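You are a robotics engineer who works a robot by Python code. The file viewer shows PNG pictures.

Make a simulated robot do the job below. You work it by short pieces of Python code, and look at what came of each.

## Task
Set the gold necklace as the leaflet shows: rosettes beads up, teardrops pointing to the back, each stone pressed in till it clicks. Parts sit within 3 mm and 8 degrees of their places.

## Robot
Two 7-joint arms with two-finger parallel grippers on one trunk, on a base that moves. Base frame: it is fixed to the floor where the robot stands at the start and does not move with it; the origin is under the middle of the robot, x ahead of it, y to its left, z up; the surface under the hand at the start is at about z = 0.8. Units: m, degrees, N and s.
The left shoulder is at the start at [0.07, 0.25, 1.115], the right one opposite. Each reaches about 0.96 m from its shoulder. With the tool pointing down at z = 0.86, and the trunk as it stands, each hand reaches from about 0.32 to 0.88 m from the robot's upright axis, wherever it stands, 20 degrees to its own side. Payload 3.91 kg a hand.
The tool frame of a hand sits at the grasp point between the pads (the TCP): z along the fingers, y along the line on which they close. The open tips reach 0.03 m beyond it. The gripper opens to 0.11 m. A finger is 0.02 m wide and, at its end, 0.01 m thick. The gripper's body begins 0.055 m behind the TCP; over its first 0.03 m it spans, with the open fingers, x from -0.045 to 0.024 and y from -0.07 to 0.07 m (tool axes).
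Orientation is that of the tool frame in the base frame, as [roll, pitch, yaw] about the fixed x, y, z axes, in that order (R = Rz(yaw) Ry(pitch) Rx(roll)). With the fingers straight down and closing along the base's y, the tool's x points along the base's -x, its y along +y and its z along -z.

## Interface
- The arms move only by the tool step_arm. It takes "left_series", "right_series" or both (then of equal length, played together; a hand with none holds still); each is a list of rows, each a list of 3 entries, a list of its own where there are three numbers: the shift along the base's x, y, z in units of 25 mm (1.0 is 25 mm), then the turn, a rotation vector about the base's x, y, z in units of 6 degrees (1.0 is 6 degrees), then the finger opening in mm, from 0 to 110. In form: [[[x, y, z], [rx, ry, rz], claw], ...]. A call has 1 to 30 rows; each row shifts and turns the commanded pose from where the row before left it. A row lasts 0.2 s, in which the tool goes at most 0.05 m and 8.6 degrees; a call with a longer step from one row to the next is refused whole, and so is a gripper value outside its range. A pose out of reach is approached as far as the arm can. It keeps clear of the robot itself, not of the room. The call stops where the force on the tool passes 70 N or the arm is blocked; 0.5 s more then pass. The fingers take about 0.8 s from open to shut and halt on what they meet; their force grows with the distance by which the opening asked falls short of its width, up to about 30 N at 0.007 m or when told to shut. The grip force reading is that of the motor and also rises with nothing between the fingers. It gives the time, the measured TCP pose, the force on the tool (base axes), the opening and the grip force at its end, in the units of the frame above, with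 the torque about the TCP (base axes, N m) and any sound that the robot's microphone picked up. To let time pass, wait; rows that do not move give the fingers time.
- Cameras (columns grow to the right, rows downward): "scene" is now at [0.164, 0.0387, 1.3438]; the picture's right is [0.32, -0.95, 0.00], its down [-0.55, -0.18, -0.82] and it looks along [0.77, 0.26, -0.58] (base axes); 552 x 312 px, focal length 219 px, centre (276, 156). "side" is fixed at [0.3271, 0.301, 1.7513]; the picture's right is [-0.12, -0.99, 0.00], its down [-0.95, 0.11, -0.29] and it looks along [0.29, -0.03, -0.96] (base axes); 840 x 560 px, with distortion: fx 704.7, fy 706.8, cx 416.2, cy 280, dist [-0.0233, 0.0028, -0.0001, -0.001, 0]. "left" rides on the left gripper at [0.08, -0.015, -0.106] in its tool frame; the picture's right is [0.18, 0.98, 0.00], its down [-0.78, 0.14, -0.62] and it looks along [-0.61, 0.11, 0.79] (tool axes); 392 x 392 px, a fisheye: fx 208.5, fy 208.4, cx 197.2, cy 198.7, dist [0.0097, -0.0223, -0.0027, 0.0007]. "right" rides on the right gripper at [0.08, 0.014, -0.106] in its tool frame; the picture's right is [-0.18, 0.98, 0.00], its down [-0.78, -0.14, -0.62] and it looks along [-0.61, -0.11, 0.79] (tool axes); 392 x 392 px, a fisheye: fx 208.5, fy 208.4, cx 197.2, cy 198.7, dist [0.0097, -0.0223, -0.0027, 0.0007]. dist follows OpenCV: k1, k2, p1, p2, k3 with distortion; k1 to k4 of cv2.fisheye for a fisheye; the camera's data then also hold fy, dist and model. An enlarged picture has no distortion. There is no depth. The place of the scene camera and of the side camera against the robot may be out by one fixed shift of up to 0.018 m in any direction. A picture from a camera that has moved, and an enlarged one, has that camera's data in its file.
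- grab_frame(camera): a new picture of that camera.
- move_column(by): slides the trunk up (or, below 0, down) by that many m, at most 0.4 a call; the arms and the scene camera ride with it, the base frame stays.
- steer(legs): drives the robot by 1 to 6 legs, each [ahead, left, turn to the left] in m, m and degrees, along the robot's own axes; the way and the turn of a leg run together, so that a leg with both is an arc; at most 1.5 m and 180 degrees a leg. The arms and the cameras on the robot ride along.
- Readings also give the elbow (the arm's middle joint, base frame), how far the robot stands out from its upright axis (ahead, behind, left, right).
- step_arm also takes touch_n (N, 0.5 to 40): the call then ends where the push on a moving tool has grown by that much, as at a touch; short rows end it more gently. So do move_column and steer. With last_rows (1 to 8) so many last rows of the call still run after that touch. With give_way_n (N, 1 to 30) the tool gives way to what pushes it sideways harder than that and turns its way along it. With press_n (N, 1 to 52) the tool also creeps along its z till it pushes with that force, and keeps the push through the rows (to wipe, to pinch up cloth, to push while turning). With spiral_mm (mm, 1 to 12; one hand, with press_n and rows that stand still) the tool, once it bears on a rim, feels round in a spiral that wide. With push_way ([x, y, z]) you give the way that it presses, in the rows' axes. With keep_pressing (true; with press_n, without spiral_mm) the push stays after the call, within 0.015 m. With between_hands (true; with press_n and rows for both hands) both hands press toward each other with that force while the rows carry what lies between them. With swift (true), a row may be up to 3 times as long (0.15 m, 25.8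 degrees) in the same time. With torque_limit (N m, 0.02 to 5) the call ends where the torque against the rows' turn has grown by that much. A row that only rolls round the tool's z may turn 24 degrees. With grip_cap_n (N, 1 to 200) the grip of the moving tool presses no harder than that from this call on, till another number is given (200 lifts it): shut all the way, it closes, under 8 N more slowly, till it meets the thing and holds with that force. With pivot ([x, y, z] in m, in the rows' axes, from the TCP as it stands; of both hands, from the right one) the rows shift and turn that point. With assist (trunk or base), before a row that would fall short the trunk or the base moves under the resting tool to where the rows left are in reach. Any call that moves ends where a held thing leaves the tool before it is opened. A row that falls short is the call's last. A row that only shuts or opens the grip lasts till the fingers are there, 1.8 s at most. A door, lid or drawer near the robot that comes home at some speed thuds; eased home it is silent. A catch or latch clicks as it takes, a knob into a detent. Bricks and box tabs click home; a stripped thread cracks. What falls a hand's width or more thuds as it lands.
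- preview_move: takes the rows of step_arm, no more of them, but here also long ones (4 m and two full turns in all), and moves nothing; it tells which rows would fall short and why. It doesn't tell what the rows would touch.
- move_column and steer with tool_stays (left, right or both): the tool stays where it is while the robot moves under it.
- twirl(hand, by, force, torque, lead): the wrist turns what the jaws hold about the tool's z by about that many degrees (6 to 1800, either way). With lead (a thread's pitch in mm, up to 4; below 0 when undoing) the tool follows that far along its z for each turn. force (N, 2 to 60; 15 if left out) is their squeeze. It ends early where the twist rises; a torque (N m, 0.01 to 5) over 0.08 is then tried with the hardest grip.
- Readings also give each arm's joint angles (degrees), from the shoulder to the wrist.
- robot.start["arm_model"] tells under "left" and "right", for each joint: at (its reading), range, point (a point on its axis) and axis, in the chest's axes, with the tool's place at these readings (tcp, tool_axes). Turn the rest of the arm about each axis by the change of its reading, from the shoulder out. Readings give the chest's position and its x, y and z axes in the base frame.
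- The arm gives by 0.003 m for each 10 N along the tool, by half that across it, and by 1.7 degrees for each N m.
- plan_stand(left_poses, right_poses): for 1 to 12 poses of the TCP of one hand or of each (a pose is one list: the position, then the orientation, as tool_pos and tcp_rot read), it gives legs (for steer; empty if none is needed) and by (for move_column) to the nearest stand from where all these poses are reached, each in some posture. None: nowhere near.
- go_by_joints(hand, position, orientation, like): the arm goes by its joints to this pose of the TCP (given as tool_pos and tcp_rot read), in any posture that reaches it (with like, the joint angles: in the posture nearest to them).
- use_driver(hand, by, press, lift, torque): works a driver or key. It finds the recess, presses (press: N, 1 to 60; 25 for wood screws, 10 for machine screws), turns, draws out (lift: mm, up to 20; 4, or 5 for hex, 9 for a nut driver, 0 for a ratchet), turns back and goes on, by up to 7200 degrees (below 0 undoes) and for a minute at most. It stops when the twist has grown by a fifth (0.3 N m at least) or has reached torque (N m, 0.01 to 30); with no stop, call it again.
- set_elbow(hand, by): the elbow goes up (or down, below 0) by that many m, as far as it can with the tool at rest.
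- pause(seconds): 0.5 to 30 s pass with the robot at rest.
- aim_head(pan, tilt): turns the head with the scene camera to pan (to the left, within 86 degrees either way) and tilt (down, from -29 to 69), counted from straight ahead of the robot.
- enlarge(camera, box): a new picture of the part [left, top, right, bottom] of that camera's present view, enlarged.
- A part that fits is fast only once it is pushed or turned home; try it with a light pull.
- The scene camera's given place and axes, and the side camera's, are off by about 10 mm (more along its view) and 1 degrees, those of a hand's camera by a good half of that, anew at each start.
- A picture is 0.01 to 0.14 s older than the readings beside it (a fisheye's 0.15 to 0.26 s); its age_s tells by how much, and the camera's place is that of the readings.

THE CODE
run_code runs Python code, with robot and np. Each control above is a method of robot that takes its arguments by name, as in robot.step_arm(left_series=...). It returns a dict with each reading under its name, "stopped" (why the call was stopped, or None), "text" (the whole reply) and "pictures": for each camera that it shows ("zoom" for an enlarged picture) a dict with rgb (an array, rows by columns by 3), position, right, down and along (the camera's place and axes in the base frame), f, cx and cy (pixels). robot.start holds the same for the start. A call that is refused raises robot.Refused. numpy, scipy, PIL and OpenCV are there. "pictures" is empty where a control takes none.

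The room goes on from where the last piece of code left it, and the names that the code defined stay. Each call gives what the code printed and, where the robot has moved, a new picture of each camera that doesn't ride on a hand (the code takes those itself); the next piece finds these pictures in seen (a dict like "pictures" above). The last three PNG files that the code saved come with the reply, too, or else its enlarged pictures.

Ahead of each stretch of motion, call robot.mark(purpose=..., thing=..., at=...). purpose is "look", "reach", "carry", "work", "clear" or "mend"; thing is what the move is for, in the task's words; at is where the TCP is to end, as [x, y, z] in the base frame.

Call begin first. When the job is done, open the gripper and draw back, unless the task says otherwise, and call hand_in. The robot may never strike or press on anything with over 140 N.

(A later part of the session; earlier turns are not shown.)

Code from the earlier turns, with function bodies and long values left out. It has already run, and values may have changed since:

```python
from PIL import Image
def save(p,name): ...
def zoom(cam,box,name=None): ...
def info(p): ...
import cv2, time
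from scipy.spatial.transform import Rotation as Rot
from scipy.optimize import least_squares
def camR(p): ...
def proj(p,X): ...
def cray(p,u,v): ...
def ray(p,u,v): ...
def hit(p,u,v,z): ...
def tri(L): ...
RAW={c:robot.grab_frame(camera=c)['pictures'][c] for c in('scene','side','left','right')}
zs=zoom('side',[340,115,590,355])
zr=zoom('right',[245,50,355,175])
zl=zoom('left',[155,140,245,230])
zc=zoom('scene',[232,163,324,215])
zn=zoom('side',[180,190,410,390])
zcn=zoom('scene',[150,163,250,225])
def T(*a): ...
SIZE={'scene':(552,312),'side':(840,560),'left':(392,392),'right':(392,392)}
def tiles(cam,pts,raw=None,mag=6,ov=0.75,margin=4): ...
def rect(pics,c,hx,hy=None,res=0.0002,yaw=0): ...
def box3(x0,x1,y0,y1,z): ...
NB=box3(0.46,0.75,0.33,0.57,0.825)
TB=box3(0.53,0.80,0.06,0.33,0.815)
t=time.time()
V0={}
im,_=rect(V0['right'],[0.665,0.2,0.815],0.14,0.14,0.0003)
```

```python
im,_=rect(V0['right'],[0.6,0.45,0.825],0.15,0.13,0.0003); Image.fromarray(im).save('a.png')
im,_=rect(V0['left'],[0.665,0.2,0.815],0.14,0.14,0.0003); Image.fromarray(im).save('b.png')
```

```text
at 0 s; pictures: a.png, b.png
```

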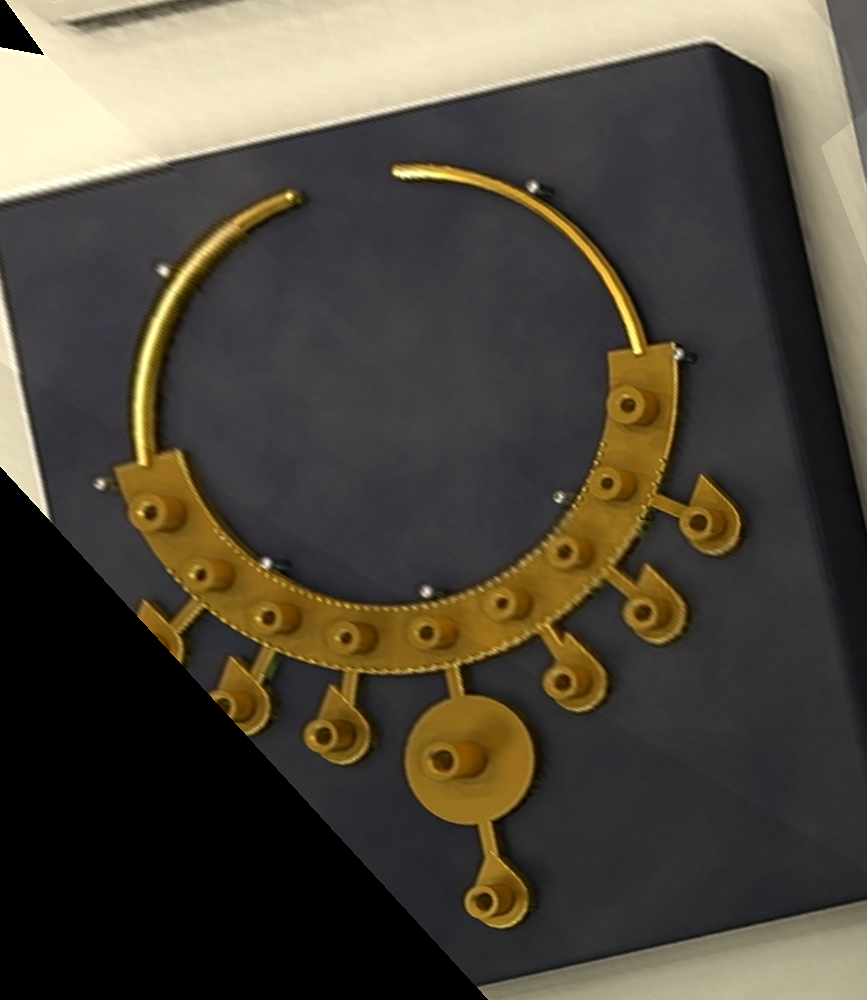

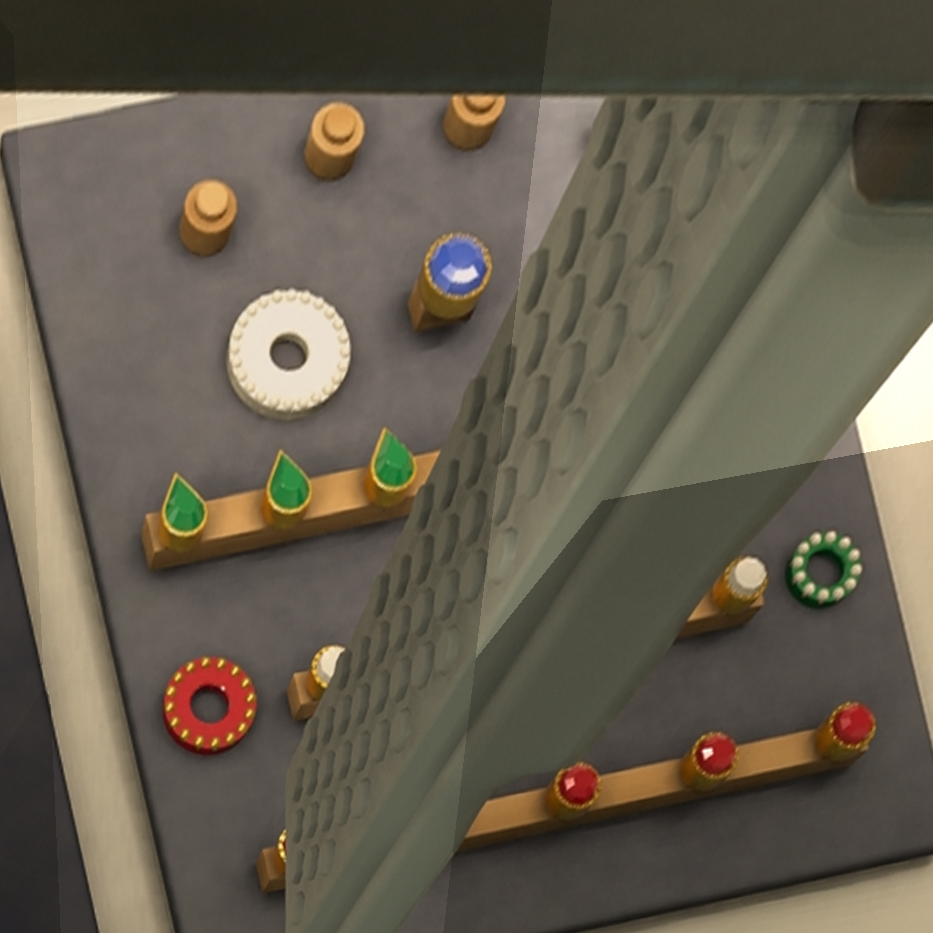

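```python
def Rtool(rpy): return Rot.from_euler('xyz',rpy,degrees=True).as_matrix()
S0=robot.start
POSE0={h:(np.array(S0[h+'_tool_pos']),Rtool(S0[h+'_tcp_rot'])) for h in('left','right')}
def czoom(cam,X,raw=None,mag=6):
    if raw is None: raw=robot.grab_frame(camera=cam)['pictures'][cam]
    W,H=SIZE[cam]; u,v=proj(raw,X)[0]; w=W/mag; h=H/mag
    x=min(max(u-w/2,0),W-w); y=min(max(v-h/2,0),H-h)
    return zoom(cam,[int(round(x)),int(round(y)),int(round(x+w)),int(round(y+h))])
def marks(p,pts,sc=2,col=(255,0,0)):
    im=cv2.resize(p['rgb'],None,fx=sc,fy=sc,interpolation=cv2.INTER_CUBIC)
    if len(pts):
      for u,v in proj(p,np.array(pts)):
        cv2.circle(im,(int(round((u+.5)*sc-.5)),int(round((v+.5)*sc-.5))),3,col,1)
    return im
FZ={}
for h,n in(('left','a.png'),('right','b.png')):
    t,R=POSE0[h]; ims=[]
    for s in(-1,1):
        p=czoom(h,t+R@[0,s*0.055,0.02],RAW[h]); FZ[h,h,s]=p
        ims.append(marks(p,[t+R@[x,s*0.055,z] for x in(-.01,.01) for z in(0.03,0.0)]))
    Image.fromarray(np.hstack(ims)).save(n)
ims=[]
for h in('left','right'):
    t,R=POSE0[h]; row=[]
    for s in(-1,1):
        p=czoom('scene',t+R@[0,s*0.055,0.02],RAW['scene']); FZ['scene',h,s]=p
        row.append(marks(p,[t+R@[x,s*0.055,z] for x in(-.01,.01) for z in(0.03,0.0)],sc=1))
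    ims.append(np.hstack(row))
Image.fromarray(np.vstack(ims)).save('c.png')
```

```text
at 0 s; pictures: a.png, b.png, c.png
```

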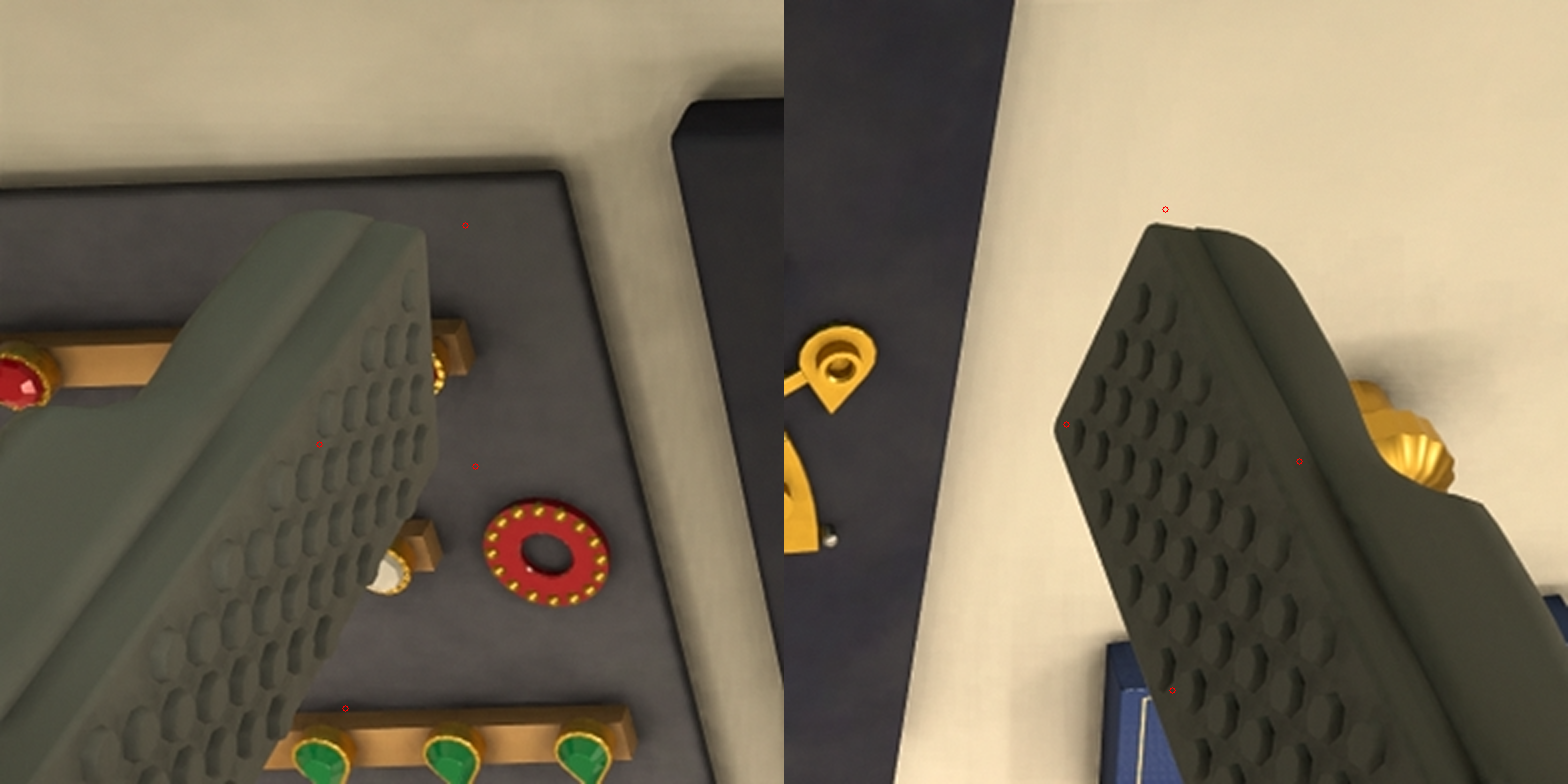

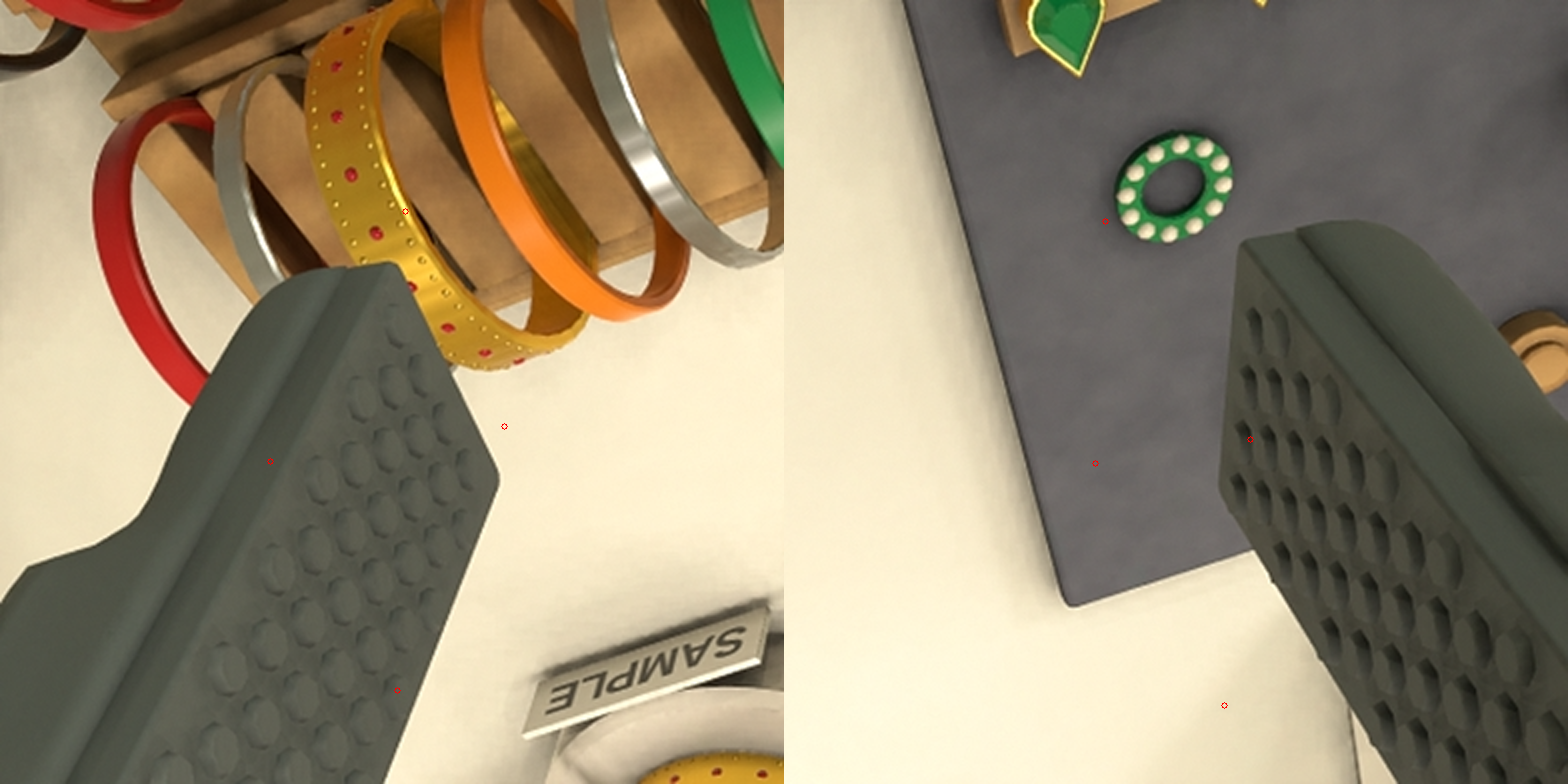

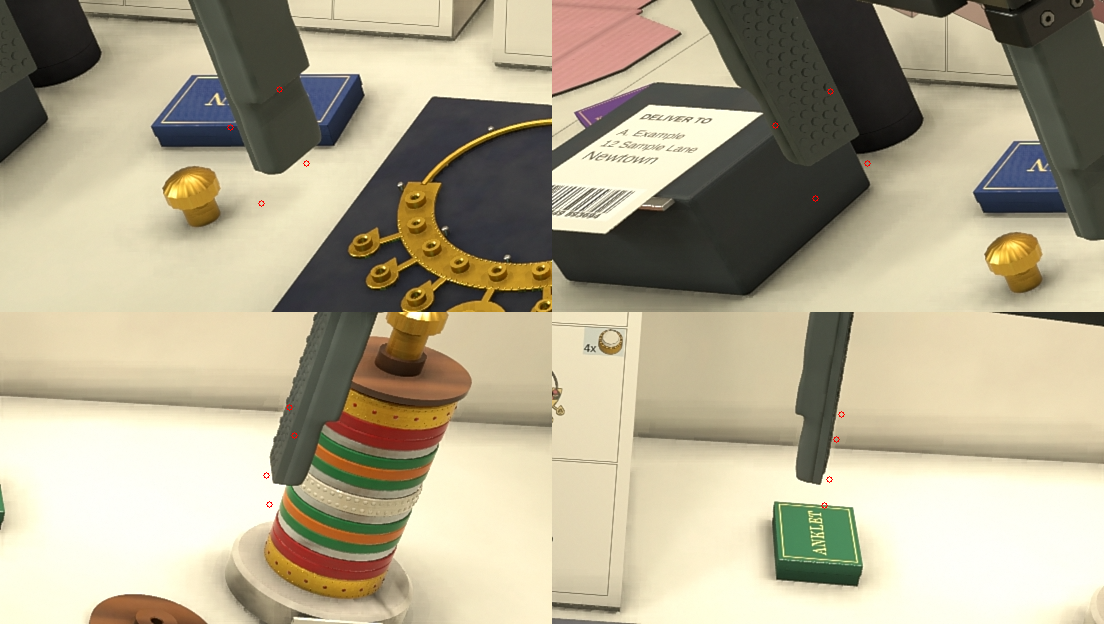

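```python
OBS=[] # (cam, nominal pos, nominal R, dir in cam, name, sigma_rad, view id)
def add_pt(cam,p,name,X,sig_m,view):
    R=camR(p); d=R@(X-p['position']); n=np.linalg.norm(d)
    OBS.append((cam,np.array(p['position']),R,d/n,name,sig_m/n,view))
def mosP(c,hx,hy,res):
    nr=int(round(2*hx/res)); nc=int(round(2*hy/res))
    return lambda u,v: np.array([c[0]-(v-(nr-1)/2)*res,c[1]-(u-(nc-1)/2)*res,c[2]])
PN=mosP([0.6,0.45,0.825],.15,.13,.0003); PT=mosP([0.665,0.2,0.815],.14,.14,.0003)
import re
def parse(s): return {m[0]:(float(m[1]),float(m[2])) for m in re.findall(r'(\w+) ?\(([\d.]+),([\d.]+)\)',s)}
N={'left':"B0 (221,499), B1 (270,559), B2 (336,602), B3 (411,622), B4 (488,617), B5 (562,590), B6 (622,541), B7 (664,475), B8 (685,401) D0 (206,632), D1 (292,686), D2 (389,716), D3 (545,877), D4 (620,667), D5 (698,601), D6 (753,514); M (515,737) P0 (227,271), P1 (164,476), P2 (326,554), P3 (481,583), P4 (611,493), P5 (726,357), P6 (586,196) C0 (171,464), C1 (233,447), C2 (653,359), C3 (716,350) T0 (201,592), T1(286,648), T2(384,677), T4 (612,627), T5(690,562), T6 (744,477)",
'side':"B0 (182,464), B1 (233,525), B2 (300,568), B3 (376,588), B4 (455,583), B5 (529,554), B6 (590,504), B7 (633,437), B8 (653,360) D4 (589,632), D5 (668,564), D6 (723,476), M (483,707) P0 (184,227), P1 (124,439), P2 (289,517), P3 (447,545), P4 (579,453), P5 (695,312), P6 (550,146) C0 (129,424), C1 (192,405), C2 (620,310), C3 (685,300) T0 (160,554), T4 (581,586), T5 (659,519), T6 (713,431)",
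'scene':"B0 (192,465), B1 (241,525), B2 (308,568), B3 (384,588), B4 (463,583), B5 (537,556), B6 (599,507), B7 (643,439), B8 (664,365) D0 (175,597), D1 (260,653), D2 (359,683), D3 (514,846), D4 (595,633), D5 (674,566), D6 (731,479), M (480,700) P0 (207,235), P1 (141,443), P2 (304,522), P3 (460,550), P4 (593,459), P5 (711,320), P6 (572,157) C0 (152,431), C1 (215,413), C2 (641,323), C3 (705,314) T0 (179,560), T1 (264,616), T2 (363,645), T5 (672,529), T6 (729,443)",
'right':"B0 (148,512), B1 (201,574), B2 (268,617), B3 (345,637), B4 (426,632), B5 (502,603), B6 (564,552), B7 (607,483), B8 (627,405) D2 (322,736), D3 (483,901), D4 (561,681), D5 (641,612), D6 (698,522), M (440,761) P0 (163,270), P1 (99,484), P2 (268,564), P3 (426,591), P4 (559,497), P5 (679,353), P6 (533,187) C0 (115,467), C1 (179,450), C2 (608,352), C3 (673,342) T1 (233,655), T2 (332,684), T5 (645,563), T6 (701,474)"}
TT={'side':"white (268,289), red (188,654), g1 (699,204), g2 (819,507), sapph (429,221), R0 (273,812), R1 (412,781), R2 (550,749), R3 (689,717), R4 (827,685); Q0 (304,632), Q1 (443,599), Q2 (582,568), Q3 (720,537); E0 (145,435), E1 (251,411), E2 (356,387), E3 (462,363), E4 (567,339), E5 (672,315), E6 (778,291); W0 (183,146), W1 (313,64), W2 (458,32), W3 (610,48)",
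'scene':"white (293,311), red (206,671), g1 (723,231), g2 (838,531), sapph (439,222), R0 (271,811), R1 (411,780), R2 (552,750), R3 (692,718), R4 (833,688), Q0 (307,632), Q1 (447,600), Q2 (587,570), Q3 (727,539); E0 (150,433), E1 (257,410), E2 (363,387), E3 (470,364), E4 (576,341), E5 (684,317), E6 (790,293); W0 (203,155), W1 (334,76), W2 (480,45), W3 (631,61)",
'right':"white (266,327), red (184,696), g1 (702,240), g2 (822,547), sapph (406,258), R0 (242,865), R1 (385,832), R2 (528,799), R3 (671,767), R4 (814,734), Q0 (276,679), Q1 (418,646), Q2 (561,613), Q3 (704,580); E0 (113,476), E1 (222,451), E2 (330,426), E3 (439,402), E4 (547,377), E5 (656,352), E6 (764,327); W0 (165,182), W1 (299,98)",
'left':"white (290,351), red (210,703), g2 (825,569), sapph (458,266), E0 (176,473), E1 (281,451), E2 (385,428), W0 (212,200), W1 (338,123)"}
for D,P in((N,PN),(TT,PT)):
    for c,s in D.items():
        for k,(u,v) in parse(s).items(): add_pt(c,RAW[c],k,P(u,v),0.0004,c+'0')
FOBS=[] # cam,pos,R,dir,hand pose,gap,sx,sy,sigma
def add_f(cam,p,u,v,pose,gap,sx,sy,sig,sc=2):
    FOBS.append((cam,np.array(p['position']),camR(p),cray(p,(u+.5)/sc-.5,(v+.5)/sc-.5),pose,gap,sx,sy,sig))
for h,L in(('left',[(-1,1,425,231),(-1,-1,438,472),(1,1,371,224),(1,-1,271,431)]),('right',[(-1,1,394,263),(-1,-1,500,483),(1,1,456,241),(1,-1,435,494)])):
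    for sy,sx,u,v in L: add_f(h,FZ[h,h,sy],u,v,POSE0[h],0.11,sx,sy,0.0015)
for h,sy,sx,u,v in(('left',1,1,254,165),('left',1,-1,306,134),('right',-1,1,272,170),('right',1,1,268,171)):
    add_f('scene',FZ['scene',h,sy],u,v,POSE0[h],0.11,sx,sy,0.003,sc=1)
CAMS=['scene','side','left','right']
GROUPS=[['B1','B2','B3','B4','B5','B6','B7'],['B0','B8'],['D%d'%i for i in range(7)],['P%d'%i for i in range(7)],['C0','C1','C2','C3','T0','T1','T2','T4','T5','T6'],['R%d'%i for i in range(5)],['Q%d'%i for i in range(4)],['E%d'%i for i in range(7)],['W%d'%i for i in range(4)],['g1','g2']]
def fix(cam,pos,R,C):
    c=C[cam]; return pos+R.T@c[3:], Rot.from_rotvec(c[:3]).as_matrix()@R
def solve(X0=None,verbose=True):
    names=sorted({o[4] for o in OBS}); idx={n:i for i,n in enumerate(names)}
    init=np.array([X0[n] if X0 and n in X0 else (tri([(o[1],o[2].T@o[3]) for o in OBS if o[4]==n])[0] if sum(o[4]==n for o in OBS)>1 else [0.6,0.3,0.82]) for n in names])
    ci=np.array([CAMS.index(o[0]) for o in OBS]); pos=np.array([o[1] for o in OBS]); Rs=np.array([o[2] for o in OBS]); ds=np.array([o[3] for o in OBS]); pi=np.array([idx[o[4]] for o in OBS]); sg=np.array([o[5] for o in OBS])
    def res(x,parts=False):
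        c=x[:24].reshape(4,6); fg=x[24:27]; X=x[27:].reshape(-1,3); dR=Rot.from_rotvec(c[:,:3]).as_matrix()
        v=np.einsum('nij,nj->ni',Rs,X[pi]-pos)-c[ci,3:]; v=np.einsum('nij,nj->ni',dR[ci],v); n=np.linalg.norm(v,axis=1)
        e=v/n[:,None]-ds; r=[(e/sg[:,None]).ravel()]; fe=[]
        for cam,p,R,d,(t,Rt),gap,sx,sy,s in FOBS:
            k=CAMS.index(cam); Y=t+Rt@[sx*fg[0],sy*(gap/2+fg[1]),fg[2]]; w=dR[k]@(R@(Y-p)-c[k,3:]); nn=np.linalg.norm(w); r.append((w/nn-d)/s); fe.append(nn*np.linalg.norm(w/nn-d))
        r.append((c/np.array([[.012]*3+[.01]*3]*2+[[.007]*3+[.004]*3]*2)).ravel())
        r.append((fg-[.01,0,.03])/[.001,.001,.0007])
        for g in GROUPS:
            z=X[[idx[n] for n in g if n in idx],2]; r.append((z-z.mean())/0.0002)
        if parts: return n*np.linalg.norm(e,axis=1),np.array(fe)
        return np.concatenate(r)
    s=least_squares(res,np.r_[np.zeros(24),.01,0,.03,init.ravel()],loss='soft_l1',f_scale=2,x_scale=0.001)
    x=s.x; C={c:x[6*i:6*i+6] for i,c in enumerate(CAMS)}; X={n:x[27+3*i:30+3*i] for n,i in idx.items()}
    cov=np.linalg.inv(s.jac.T@s.jac); sd=np.sqrt(np.diag(cov)); e,fe=res(x,True)
    if verbose:
        for i,c in enumerate(CAMS): print(c,'rot',np.degrees(C[c][:3]).round(2),'pos',(C[c][3:]*1000).round(1),'sd',np.degrees(sd[6*i:6*i+3]).round(2),(sd[6*i+3:6*i+6]*1000).round(1))
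        print('finger',(x[24:27]*1000).round(2),'res',(fe*1000).round(2))
        for vw in sorted({o[6] for o in OBS}):
            m=np.array([o[6]==vw for o in OBS]); print(vw,m.sum(),'rms mm',(1000*np.sqrt((e[m]**2).mean())).round(2),'max',(1000*e[m].max()).round(2))
    return C,X,{n:sd[27+3*i:30+3*i] for n,i in idx.items()}
C,X,SD=solve()
for n in X: print(n,(X[n]*1000).round(1),(SD[n]*1000).round(1))
```

```text
scene rot [-0.64  0.36  0.19] pos [ 4.3 13.9  2. ] sd [0.16 0.11 0.06] [1.4 1.7 1.2]
side rot [-0.26 -0.55 -0.27] pos [-1.  12.9  9. ] sd [0.23 0.23 0.08] [3.6 3.7 1.6]
left rot [0.5  0.26 0.26] pos [ 2.6 -1.8 -0.1] sd [0.13 0.12 0.07] [0.4 0.6 1.4]
right rot [ 0.14  0.12 -0.37] pos [-3.7 -4.3 10.7] sd [0.15 0.09 0.07] [0.3 0.6 1.4]
finger [ 9.82  0.91 29.63] res [0.05 0.38 0.09 0.22 0.03 0.1  0.08 0.04 0.61 0.47 0.55 0.5 ]
left0 43 rms mm 0.22 max 0.48
right0 53 rms mm 0.17 max 0.34
scene0 58 rms mm 0.2 max 0.53
side0 53 rms mm 0.14 max 0.29
B0 [601.2 514.2 826.9] [1.2 1.  1.6]
B1 [583.2 499.4 826.8] [1.2 0.9 1.6]
B2 [570.5 479.6 826.8] [1.1 0.9 1.6]
B3 [564.5 457.2 826.8] [1.1 0.8 1.6]
B4 [566.  433.9 826.8] [1.1 0.8 1.6]
B5 [574.3 411.9 826.8] [1.1 0.7 1.6]
B6 [589.  393.9 826.7] [1.1 0.7 1.6]
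B7 [609.  381.1 826.8] [1.1 0.7 1.6]
B8 [631.4 375.1 826.9] [1.1 0.7 1.6]
C0 [615.  530.7 822.6] [1.2 1.  1.6]
C1 [620.2 511.9 822.7] [1.2 1.  1.6]
C2 [647.9 384.9 822.7] [1.2 0.7 1.6]
C3 [650.7 365.8 822.7] [1.2 0.7 1.6]
D0 [561.2 518.4 827.1] [1.2 1.  1.6]
D1 [544.8 492.8 827.1] [1.1 0.9 1.6]
D2 [535.9 463.6 827.1] [1.1 0.8 1.6]
D3 [487.8 417.  827.1] [1.  0.7 1.6]
D4 [551.2 394.4 827. ] [1.1 0.7 1.6]
D5 [571.1 371.1 827. ] [1.1 0.7 1.6]
D6 [597.2 354.6 827. ] [1.1 0.6 1.6]
E0 [661.9 288.5 821.1] [1.1 0.6 1.6]
E1 [668.8 257.2 821.1] [1.1 0.6 1.6]
E2 [675.8 226.2 821.1] [1.1 0.6 1.6]
E3 [682.6 194.8 821.1] [1.2 0.5 1.6]
E4 [689.6 163.8 821.1] [1.2 0.5 1.6]
E5 [696.6 132.5 821.1] [1.2 0.5 1.6]
E6 [703.6 101.3 821.1] [1.2 0.5 1.6]
M [528.5 425.5 830.2] [1.1 0.7 1.6]
P0 [672.4 513.5 824.4] [1.3 1.  1.6]
P1 [609.8 532.  824.5] [1.2 1.  1.6]
P2 [586.3 483.2 824.4] [1.1 0.9 1.6]
P3 [577.9 436.6 824.4] [1.1 0.8 1.6]
P4 [605.2 397.4 824.5] [1.1 0.7 1.6]
P5 [646.9 362.7 824.4] [1.2 0.7 1.6]
P6 [696.  405.1 824.4] [1.3 0.8 1.6]
Q0 [603.4 241.9 821.2] [1.1 0.6 1.6]
Q1 [612.8 201.  821.2] [1.1 0.5 1.6]
Q2 [621.8 160.  821.2] [1.1 0.5 1.6]
Q3 [631.  119.  821.2] [1.1 0.4 1.6]
R0 [550.2 251.6 821.6] [1.  0.6 1.5]
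R1 [559.3 210.6 821.6] [1.  0.5 1.5]
R2 [568.4 169.7 821.6] [1.  0.5 1.5]
R3 [577.6 128.7 821.6] [1.  0.4 1.5]
R4 [586.8  87.7 821.6] [1.  0.4 1.5]
T0 [576.1 521.7 822.7] [1.2 1.  1.6]
T1 [559.4 495.9 822.7] [1.1 0.9 1.6]
T2 [550.7 466.3 822.7] [1.1 0.8 1.6]
T4 [565.9 397.2 822.7] [1.1 0.7 1.6]
T5 [585.8 374.  822.8] [1.1 0.7 1.6]
T6 [611.8 357.6 822.7] [1.1 0.7 1.6]
W0 [749.2 276.4 816.5] [1.3 0.7 1.7]
W1 [773.4 237.8 816.4] [1.3 0.7 1.7]
W2 [782.7 194.5 816.5] [1.4 0.6 1.7]
W3 [777.9 149.6 816.5] [1.3 0.6 1.7]
g1 [733.8 122.6 810.8] [1.3 0.5 1.7]
g2 [642.9  87.4 810.9] [1.1 0.5 1.7]
red [600.2 275.9 811.1] [1.1 0.6 1.6]
sapph [724.4 204.3 821.2] [1.3 0.6 1.7]
white [708.9 251.2 811. ] [1.2 0.6 1.7]
at 0 s; pictures: none, as the robot has not moved
```

```python
def corr(p,cam):
    q=dict(p); pos,R=fix(cam,np.array(p['position']),camR(p),C); q['position']=pos; q['right'],q['down'],q['along']=R; return q
def facing(pics,cam,c,half=0.02,res=0.00008):
    """virtual upright view aimed at c from this camera; returns image, virtual cam"""
    ps=[corr(p,cam) for p in pics]; o=ps[0]['position']; a=np.array(c)-o; D=np.linalg.norm(a); a/=D
    r=np.cross(a,[0,0,1.]); r/=np.linalg.norm(r); d=np.cross(a,r); n=int(2*half/res)
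    vc=dict(position=o,right=r,down=d,along=a,f=D/res,cx=(n-1)/2,cy=(n-1)/2)
    U,V=np.meshgrid(np.arange(n),np.arange(n)); Xs=(np.array(c)+res*((U-vc['cx'])[...,None]*r+(V-vc['cy'])[...,None]*d)).reshape(-1,3)
    img=np.zeros((n,n,3),np.uint8); best=np.zeros((n,n))
    for p in ps:
        H,W=p['rgb'].shape[:2]; uv=proj(p,Xs).reshape(n,n,2).astype(np.float32)
        m=np.minimum(np.minimum(uv[...,0],W-1-uv[...,0]),np.minimum(uv[...,1],H-1-uv[...,1])); sel=m>best
        if sel.any(): img[sel]=cv2.remap(p['rgb'],uv[...,0],uv[...,1],cv2.INTER_CUBIC)[sel]; best[sel]=m[sel]
    vc['rgb']=img; return vc
def circ(c,r,z=None,n=48):
    a=np.linspace(0,2*np.pi,n,endpoint=False); return np.c_[c[0]+r*np.cos(a),c[1]+r*np.sin(a),np.full(n,c[2] if z is None else z)]
def dots(vc,pts,col=(0,255,255),r=1):
    for u,v in proj(vc,np.array(pts)): cv2.circle(vc['rgb'],(int(round(u)),int(round(v))),r,col,-1)
rows=[]
for cam in('scene','left','right'):
    row=[]
    for n,r,dz in(('g2',.0107,.003),('R4',.00725,.006),('sapph',.0105,.006),('red',.01425,.003)):
        vc=facing(V0[cam],cam,X[n]-[0,0,.003],half=.018,res=.0001)
        dots(vc,circ(X[n],r,n=24)); dots(vc,circ(X[n],r,X[n][2]-dz,n=24),(255,0,255)); row.append(vc['rgb'])
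    rows.append(np.hstack(row))
Image.fromarray(np.vstack(rows)).save('a.png')
# mat, rail corners
def TM(L,P):
    o=[]
    for cam,(u,v) in L.items():
        d=camR(RAW[cam])@(P(u,v)-RAW[cam]['position']); q=corr(RAW[cam],cam); w=camR(q).T@d; o.append((q['position'],w/np.linalg.norm(w)))
    Y,e=tri(o); return (Y*1000).round(1),e
print('mat corner',TM({'scene':(14,90),'left':(2,133)},PT))
print('rail top BR',TM({'scene':(826,326),'side':(808,310),'right':(805,347)},PT))
print('rail top ruby',TM({'scene':(862,683),'right':(849,714)},PT))
print('rail bottom ruby',TM({'scene':(262,864),'side':(246,846),'left':(263,891)},PT))
print('pad corner',TM({'scene':(743,31),'side':(709,2),'left':(740,69),'right':(711,42)},PN))
```

```text
mat corner (array([781.6, 338.7, 806. ]), [np.float64(0.1), np.float64(0.1)])
rail top BR (array([700.2,  91.2, 815.2]), [np.float64(0.1), np.float64(0.1), np.float64(0.1)])
rail top ruby (array([593.1,  79.3, 815.6]), [np.float64(0.5), np.float64(0.5)])
rail bottom ruby (array([543.3, 259.2, 809.7]), [np.float64(0.1), np.float64(0.2), np.float64(0.3)])
pad corner (array([741.1, 358.2, 818.6]), [np.float64(0.5), np.float64(0.2), np.float64(0.3), np.float64(0.1)])
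at 0 s; pictures: a.png
```

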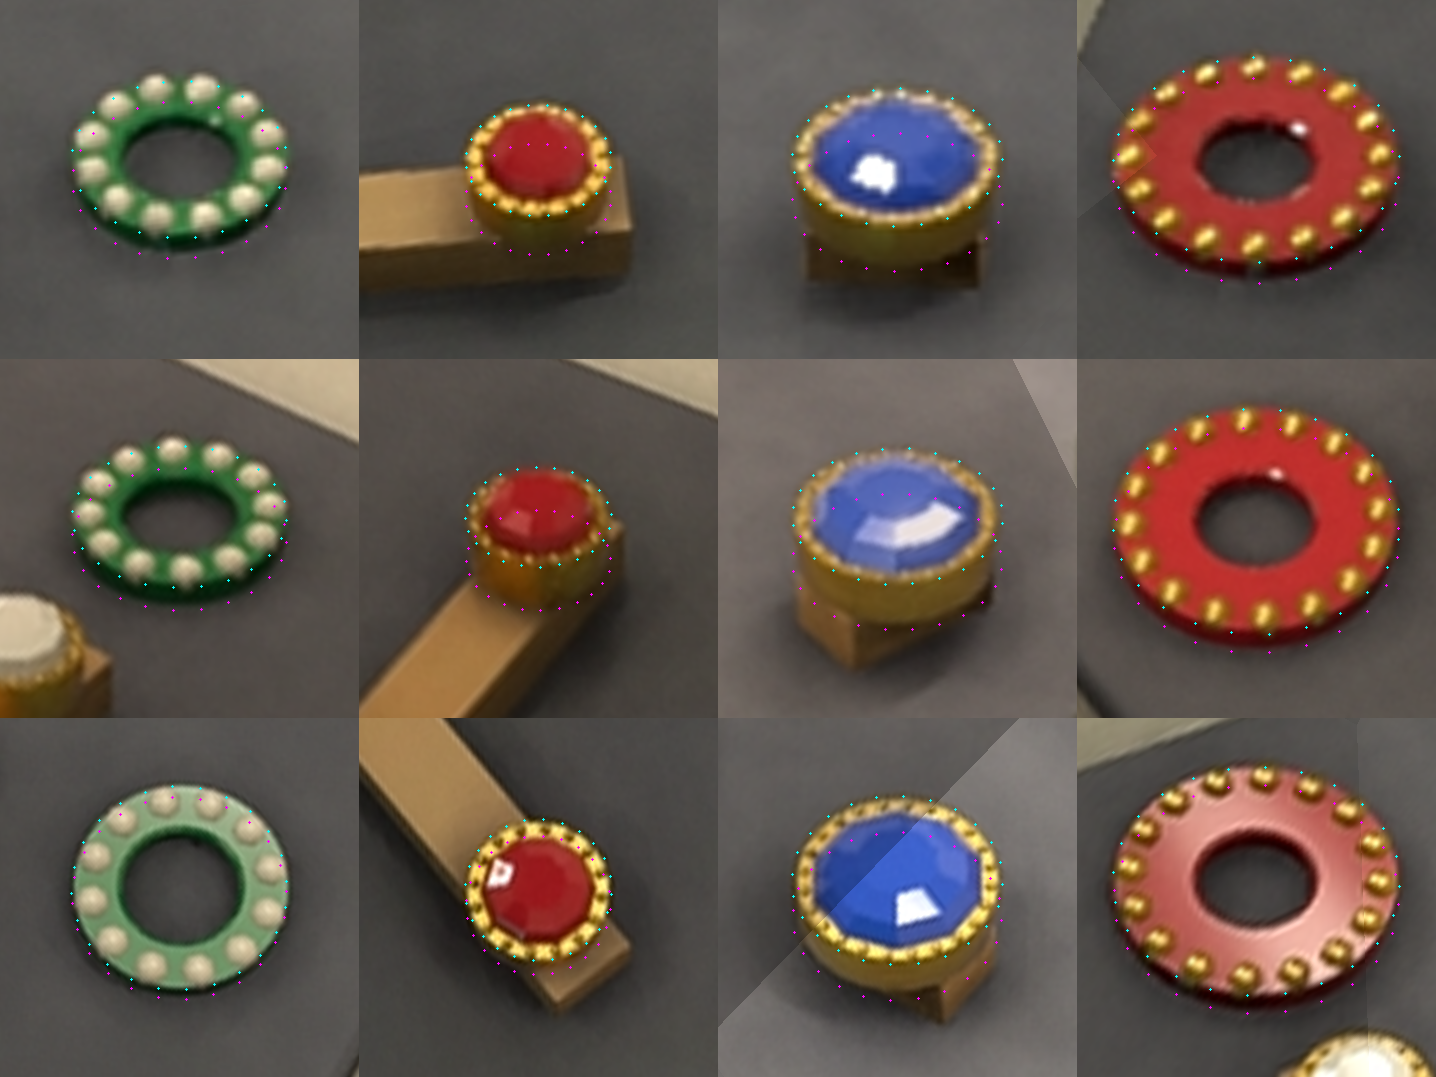

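```python
sd=corr(RAW['side'],'side'); sc=corr(RAW['scene'],'scene'); rt=corr(RAW['right'],'right')
print('skirting',hit(sd,705,292,0).round(3),hit(sd,800,520,0).round(3))
print('table right',hit(rt,17,165,0.803).round(3), hit(rt,80,250,0.803).round(3))
print('rack corners',hit(sd,566,189,0.815).round(3),hit(sd,612,290,0.805).round(3))
print('bangle tops',T((sd,590,178),(sc,341,189)),T((sd,614,230),(sc,344,209)))
print('stand top',T((sc,409,126),(rt,10,272)))
print('leaflet bottom',hit(sd,188,205,0.803).round(3),hit(sd,458,124,0.803).round(3))
def Rpsi(psi): return Rot.from_euler('z',psi,degrees=True).as_matrix()@np.diag([-1.,1,-1])
ST={h:dict(p=np.array(S0[h+'_tool_pos']),R=Rtool(S0[h+'_tcp_rot']),g=110) for h in('left','right')}
def smooth(s): return s*s*(3-2*s)
def path_rows(p0,R0,g0,way,R1=None,g1=None,v=0.16,nmin=2,rspan=(0,1),gspan=(0,1),n=None,rad=0.02):
    """rows through waypoints with rounded corners, eased"""
    P=[np.array(p0,float)]+[np.array(w,float) for w in way]; pts=[P[0]]
    for i in range(1,len(P)-1):
        a,b,c=P[i-1],P[i],P[i+1]; la=np.linalg.norm(b-a); lc=np.linalg.norm(c-b)
        ra=min(rad*3,la*(0.5 if i>1 else 0.6)); rc=min(rad*3,lc*(0.5 if i<len(P)-2 else 0.6))
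        s=b+(a-b)*ra/la; e=b+(c-b)*rc/lc
        for t in np.linspace(0,1,20): pts.append((1-t)**2*s+2*t*(1-t)*b+t*t*e)
    pts.append(P[-1]); pts=np.array(pts); L=np.r_[0,np.cumsum(np.linalg.norm(np.diff(pts,axis=0),axis=1))]
    rv=np.zeros(3) if R1 is None else Rot.from_matrix(R1@R0.T).as_rotvec(); ang=np.degrees(np.linalg.norm(rv))
    if g1 is None: g1=g0
    def build(n):
        t=np.linspace(0,1,n+1); s=smooth(t); Q=np.stack([np.interp(s*L[-1],L,pts[:,k]) for k in range(3)],1)
        fr=smooth(np.clip((t-rspan[0])/(rspan[1]-rspan[0]),0,1)); fg=np.clip((t-gspan[0])/(gspan[1]-gspan[0]),0,1)
        return Q,fr,fg
    if n is None:
        n=max(nmin,int(np.ceil(L[-1]/v/0.2)))
        while True:
            Q,fr,fg=build(n)
            if np.linalg.norm(np.diff(Q,axis=0),axis=1).max()<0.048 and np.diff(fr).max()*ang<8.2: break
            n+=1
    Q,fr,fg=build(n)
    return [[((Q[i+1]-Q[i])/0.025).tolist(),(np.degrees(rv)*(fr[i+1]-fr[i])/6).tolist(),float(g0+(g1-g0)*fg[i+1])] for i in range(n)]
TIP=0.030
goal=np.array([X['g1'][0],X['g1'][1],0.809+TIP+0.025])
L=ST['left']; Rr=ST['right']
rowsL=path_rows(L['p'],L['R'],110,[goal+[-0.03,0.02,0.07],goal],Rpsi(33.7),30,gspan=(0.2,0.8))
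rowsR=path_rows(Rr['p'],Rr['R'],110,[[0.56,-0.16,1.089]],n=9); rowsR+= [[[0,0,0],[0,0,0],110]]*(len(rowsL)-len(rowsR))
print(len(rowsL)); r=robot.preview_move(left_series=rowsL,right_series=rowsR); print(r['text'])
```

```text
skirting [ 0.73  -0.517  0.   ] [ 0.153 -0.607  0.   ]
table right [ 0.631 -0.518  0.803] [ 0.982 -0.488  0.803]
rack corners [0.711 0.03  0.815] [ 0.558 -0.008  0.805]
bangle tops (array([0.70749754, 0.00448491, 0.85321495]), [np.float64(0.3), np.float64(0.3)]) (array([ 0.62795134, -0.01221834,  0.85188852]), [np.float64(0.6), np.float64(0.6)])
stand top (array([ 0.58280107, -0.08109658,  1.15421323]), [np.float64(6.1), np.float64(6.1)])
leaflet bottom [0.757 0.571 0.803] [0.84  0.167 0.803]
16
every row is in reach
at 0 s; pictures: scene, side
```

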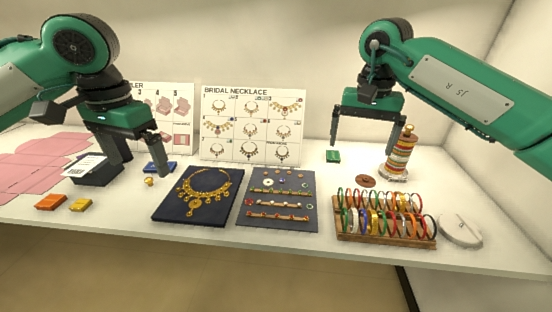

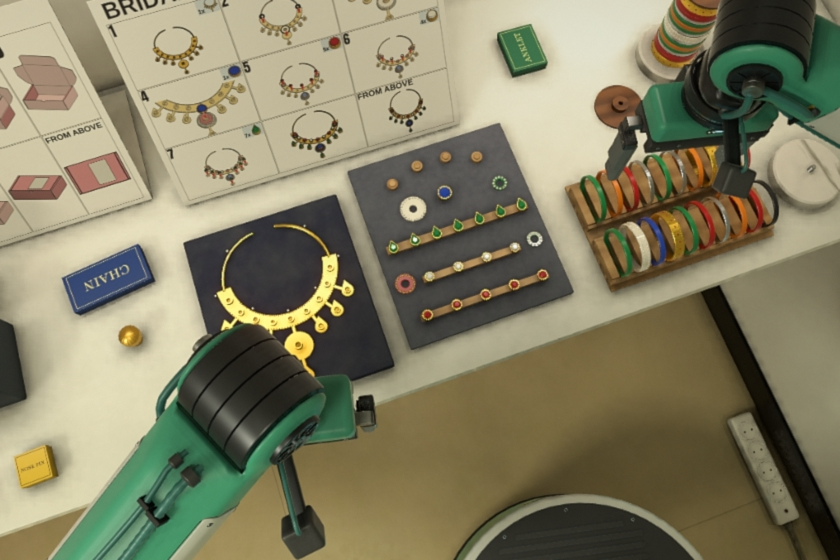

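```python
LAST={}
def upd(r):
    global LAST; LAST=r
    return r
def pose(r=None,h='left'):
    r=r or LAST; return np.array(r[h+'_tool_pos']),Rtool(r[h+'_tcp_rot'])
def show(r):
    print('t',r['time_s'],'stop',r['stopped'],'pos',(np.array(r['left_tool_pos'])*1000).round(1),'rot',r['left_tcp_rot'],'F',r['left_force'],'T',r['left_torque'],'gap',r['left_finger_gap'],'gf',r['left_finger_force'], {k:v for k,v in r.items() if 'sound' in k or 'heard' in k})
rowsR=path_rows(Rr['p'],Rr['R'],110,[[0.65,-0.125,1.10]],n=8); rowsR+= [[[0,0,0],[0,0,0],110]]*(len(rowsL)-len(rowsR))
robot.mark(purpose='reach',thing='green rosette',at=goal.tolist())
r=upd(robot.step_arm(left_series=rowsL,right_series=rowsR)); print(r['text']); print(goal); print(r.keys(), r['pictures'].keys())
L.update(p=goal.copy(),R=Rpsi(33.7),g=30)
raw=robot.grab_frame(camera='left')['pictures']['left']; print(info(raw))
Image.fromarray(raw['rgb']).resize((784,784),Image.LANCZOS).save('a.png')
t,R=pose(); p=czoom('left',t+R@[0,0,0.04],raw,mag=4)
Image.fromarray(marks(corr(p,'left'),list(circ(X['g1'],.0107,n=12))+[t+R@[sx*.0098,sy*(r['left_finger_gap']/2+.0009),.0296] for sx in(-1,1) for sy in(-1,1)])).save('b.png')
```

```text
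time_s: 4.3
left_tool_pos: [0.73, 0.1229, 0.8653]
left_tcp_rot: [179.6, 0.1, -146.1]
left_force: [-0.2, 0.3, 0.3]
left_torque: [0.01, -0.03, 0.0]
left_finger_gap: 0.0302
left_finger_force: 0.1
left_joint angles: [80.9, 19.8, -82.1, 65.0, 79.8, -90.8, 78.4]
left_elbow: [0.4501, 0.3669, 1.06]
right_tool_pos: [0.6489, -0.1256, 1.1]
right_tcp_rot: [-180.0, -0.1, 180.0]
right_force: [-0.1, -0.6, 0.0]
right_torque: [0.03, -0.01, -0.02]
right_finger_gap: 0.1099
right_finger_force: 0.1
right_joint angles: [104.6, 26.8, -86.1, 80.9, -78.7, 102.2, -124.2]
right_elbow: [0.423, -0.4114, 1.2124]
left joints allow a turn about the tool's z of: [250.0, -90.0]
right joints allow a turn about the tool's z of: [320.0, -40.0]
trunk travel left (down, up): [-0.55, 0.39]
robot x, y, heading: [-0.0008, -0.0032, 0.0]
stands out: [0.786, 0.29, 0.446, 0.488]
chest position: [0.0059, 0.0004, 1.1166]
chest axes: [[1.0, 0.0, -0.0049], [0.0, 1.0, 0.0002], [0.0049, -0.0002, 1.0]]
head pan, tilt: [18.5, 35.0]
[0.73379091 0.12256084 0.864     ]
dict_keys(['stopped', 'text', 'time_s', 'left_tool_pos', 'left_tcp_rot', 'left_force', 'left_torque', 'left_finger_gap', 'left_finger_force', 'left_joint angles', 'left_elbow', 'right_tool_pos', 'right_tcp_rot', 'right_force', 'right_torque', 'right_finger_gap', 'right_finger_force', 'right_joint angles', 'right_elbow', "left joints allow a turn about the tool's z of", "right joints allow a turn about the tool's z of", 'trunk travel left (down, up)', 'robot x, y, heading', 'stands out', 'chest position', 'chest axes', 'head pan, tilt', 'pictures']) dict_keys([])
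{'position': [0.6737, 0.0665, 0.9718], 'right': [-0.6977, 0.7163, 0.0079], 'down': [0.5661, 0.5446, 0.6188], 'along': [0.4389, 0.4363, -0.7855], 'f': 208.5, 'cx': 197.2, 'cy': 198.7, 'fy': 208.4, 'dist': [0.0097, -0.0223, -0.0027, 0.0007], 'model': 'fisheye', 'age_s': 0.206, 'rgb': (392, 392, 3)}
at 4 s; pictures: scene, side, a.png, b.png
```

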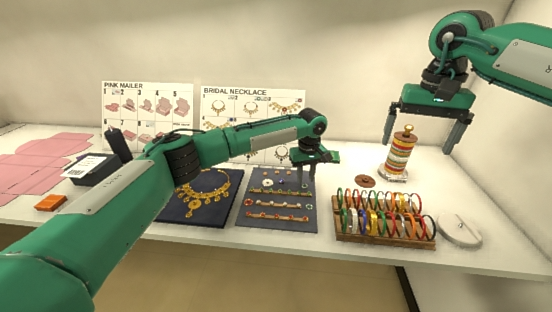

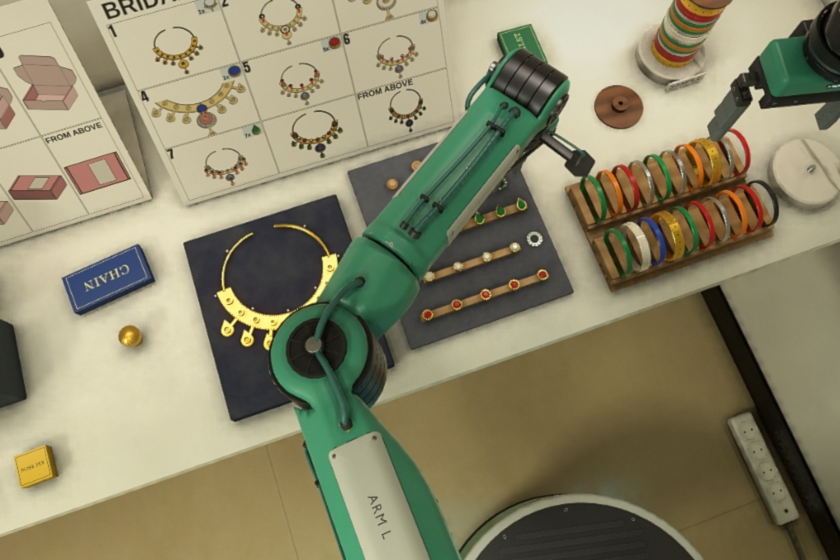

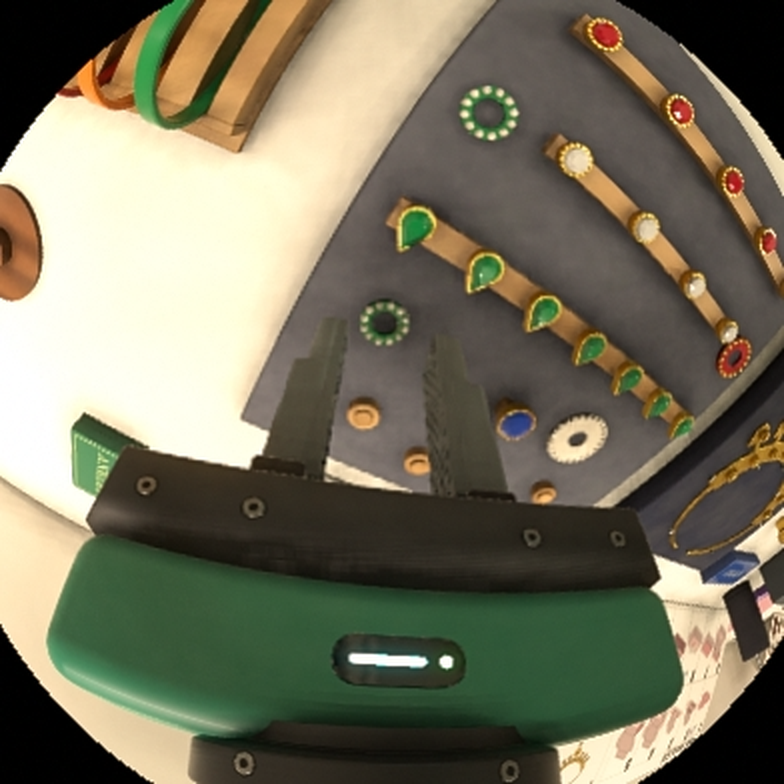

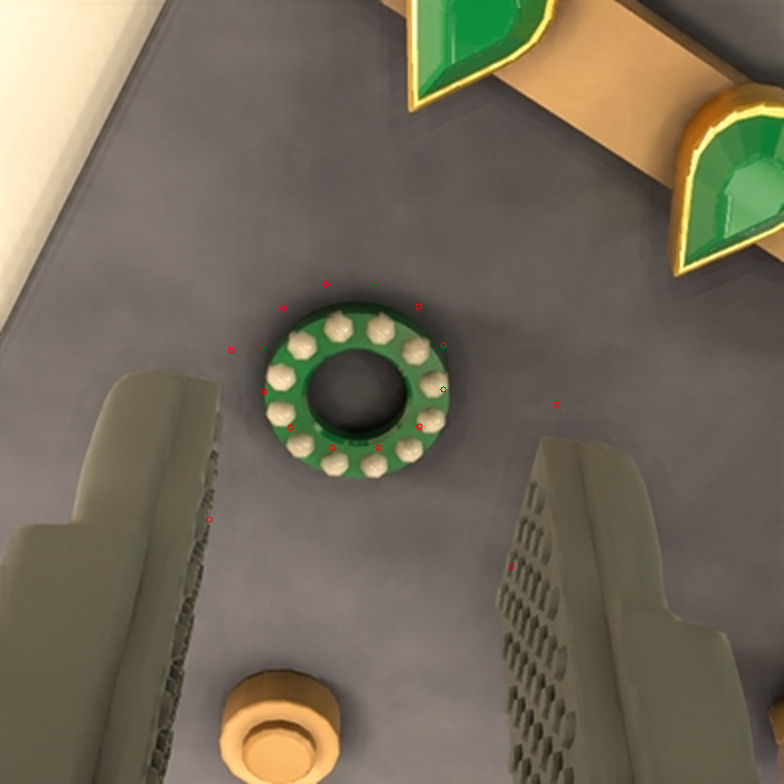

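```python
def intool(p,t,R): return ((p['position']-t)@R*1000).round(1),(camR(p)@R).round(4)
print(intool(RAW['left'],*POSE0['left']))
print(intool(raw,*pose()))
print(intool(p,*pose()))
r2=robot.grab_frame(camera='left'); print(r2['text']); print(info(r2['pictures']['left']))
print(info(seen['scene']),info(seen['side']))
```

```text
(array([  81. ,  -14.4, -105.6]), array([[ 0.1805,  0.9836, -0.0018],
       [-0.7756,  0.1412, -0.6153],
       [-0.6049,  0.1124,  0.7883]]))
(array([  78. ,  -14.7, -106.7]), array([[ 0.1796,  0.9837, -0.0014],
       [-0.7747,  0.1406, -0.6165],
       [-0.6063,  0.1118,  0.7874]]))
(array([  78. ,  -14.7, -106.7]), array([[ 0.1796,  0.9837, -0.0014],
       [-0.7747,  0.1406, -0.6165],
       [-0.6063,  0.1118,  0.7874]]))
taken
{'position': [0.6737, 0.0665, 0.9718], 'right': [-0.6977, 0.7163, 0.0079], 'down': [0.5661, 0.5446, 0.6188], 'along': [0.4389, 0.4363, -0.7855], 'f': 208.5, 'cx': 197.2, 'cy': 198.7, 'fy': 208.4, 'dist': [0.0097, -0.0223, -0.0027, 0.0007], 'model': 'fisheye', 'age_s': 0.206, 'rgb': (392, 392, 3)}
{'position': [0.1658, 0.0364, 1.3457], 'right': [0.3179, -0.9481, -0.0017], 'down': [-0.5481, -0.1823, -0.8163], 'along': [0.7737, 0.2605, -0.5776], 'f': 218.9, 'cx': 276.0, 'cy': 156.0, 'age_s': 0.027, 'rgb': (312, 552, 3)} {'position': [0.3271, 0.301, 1.7513], 'right': [-0.1169, -0.9931, 0.0], 'down': [-0.9496, 0.1118, -0.2928], 'along': [0.2908, -0.0342, -0.9562], 'f': 704.7, 'cx': 416.2, 'cy': 280.0, 'fy': 706.8, 'dist': [-0.0233, 0.0028, -0.0001, -0.001, 0.0], 'model': 'radial', 'age_s': 0.118, 'rgb': (560, 840, 3)}
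at 4 s; pictures: none, as the robot has not moved
```

```python
print([k for k in r2.keys()])
r3=robot.pause(seconds=0.5); show(r3); print(r3['chest position'],r3['chest axes'],r3['left_joint angles'])
raw3=robot.grab_frame(camera='left')['pictures']['left']; print(info(raw3)); print(intool(raw3,*pose(r3)))
```

```text
['stopped', 'text', 'taken', 'pictures']
t 4.9 stop None pos [730.3 123.3 865.1] rot [179.6, 0.1, -146.1] F [0.3, 0.7, 0.5] T [0.0, 0.0, 0.01] gap 0.0302 gf 0.1 {}
[0.0059, 0.0005, 1.1166] [[1.0, 0.0, -0.0049], [0.0, 1.0, 0.0001], [0.0049, -0.0001, 1.0]] [80.9, 19.8, -82.1, 64.9, 79.8, -90.8, 78.4]
{'position': [0.674, 0.0669, 0.9716], 'right': [-0.6978, 0.7162, 0.0082], 'down': [0.5663, 0.5448, 0.6185], 'along': [0.4385, 0.4362, -0.7857], 'f': 208.5, 'cx': 197.2, 'cy': 198.7, 'fy': 208.4, 'dist': [0.0097, -0.0223, -0.0027, 0.0007], 'model': 'fisheye', 'age_s': 0.183, 'rgb': (392, 392, 3)}
(array([  78. ,  -14.7, -106.7]), array([[ 0.1797,  0.9837, -0.0016],
       [-0.775 ,  0.1406, -0.6162],
       [-0.6059,  0.112 ,  0.7876]]))
at 5 s; pictures: scene, side
```

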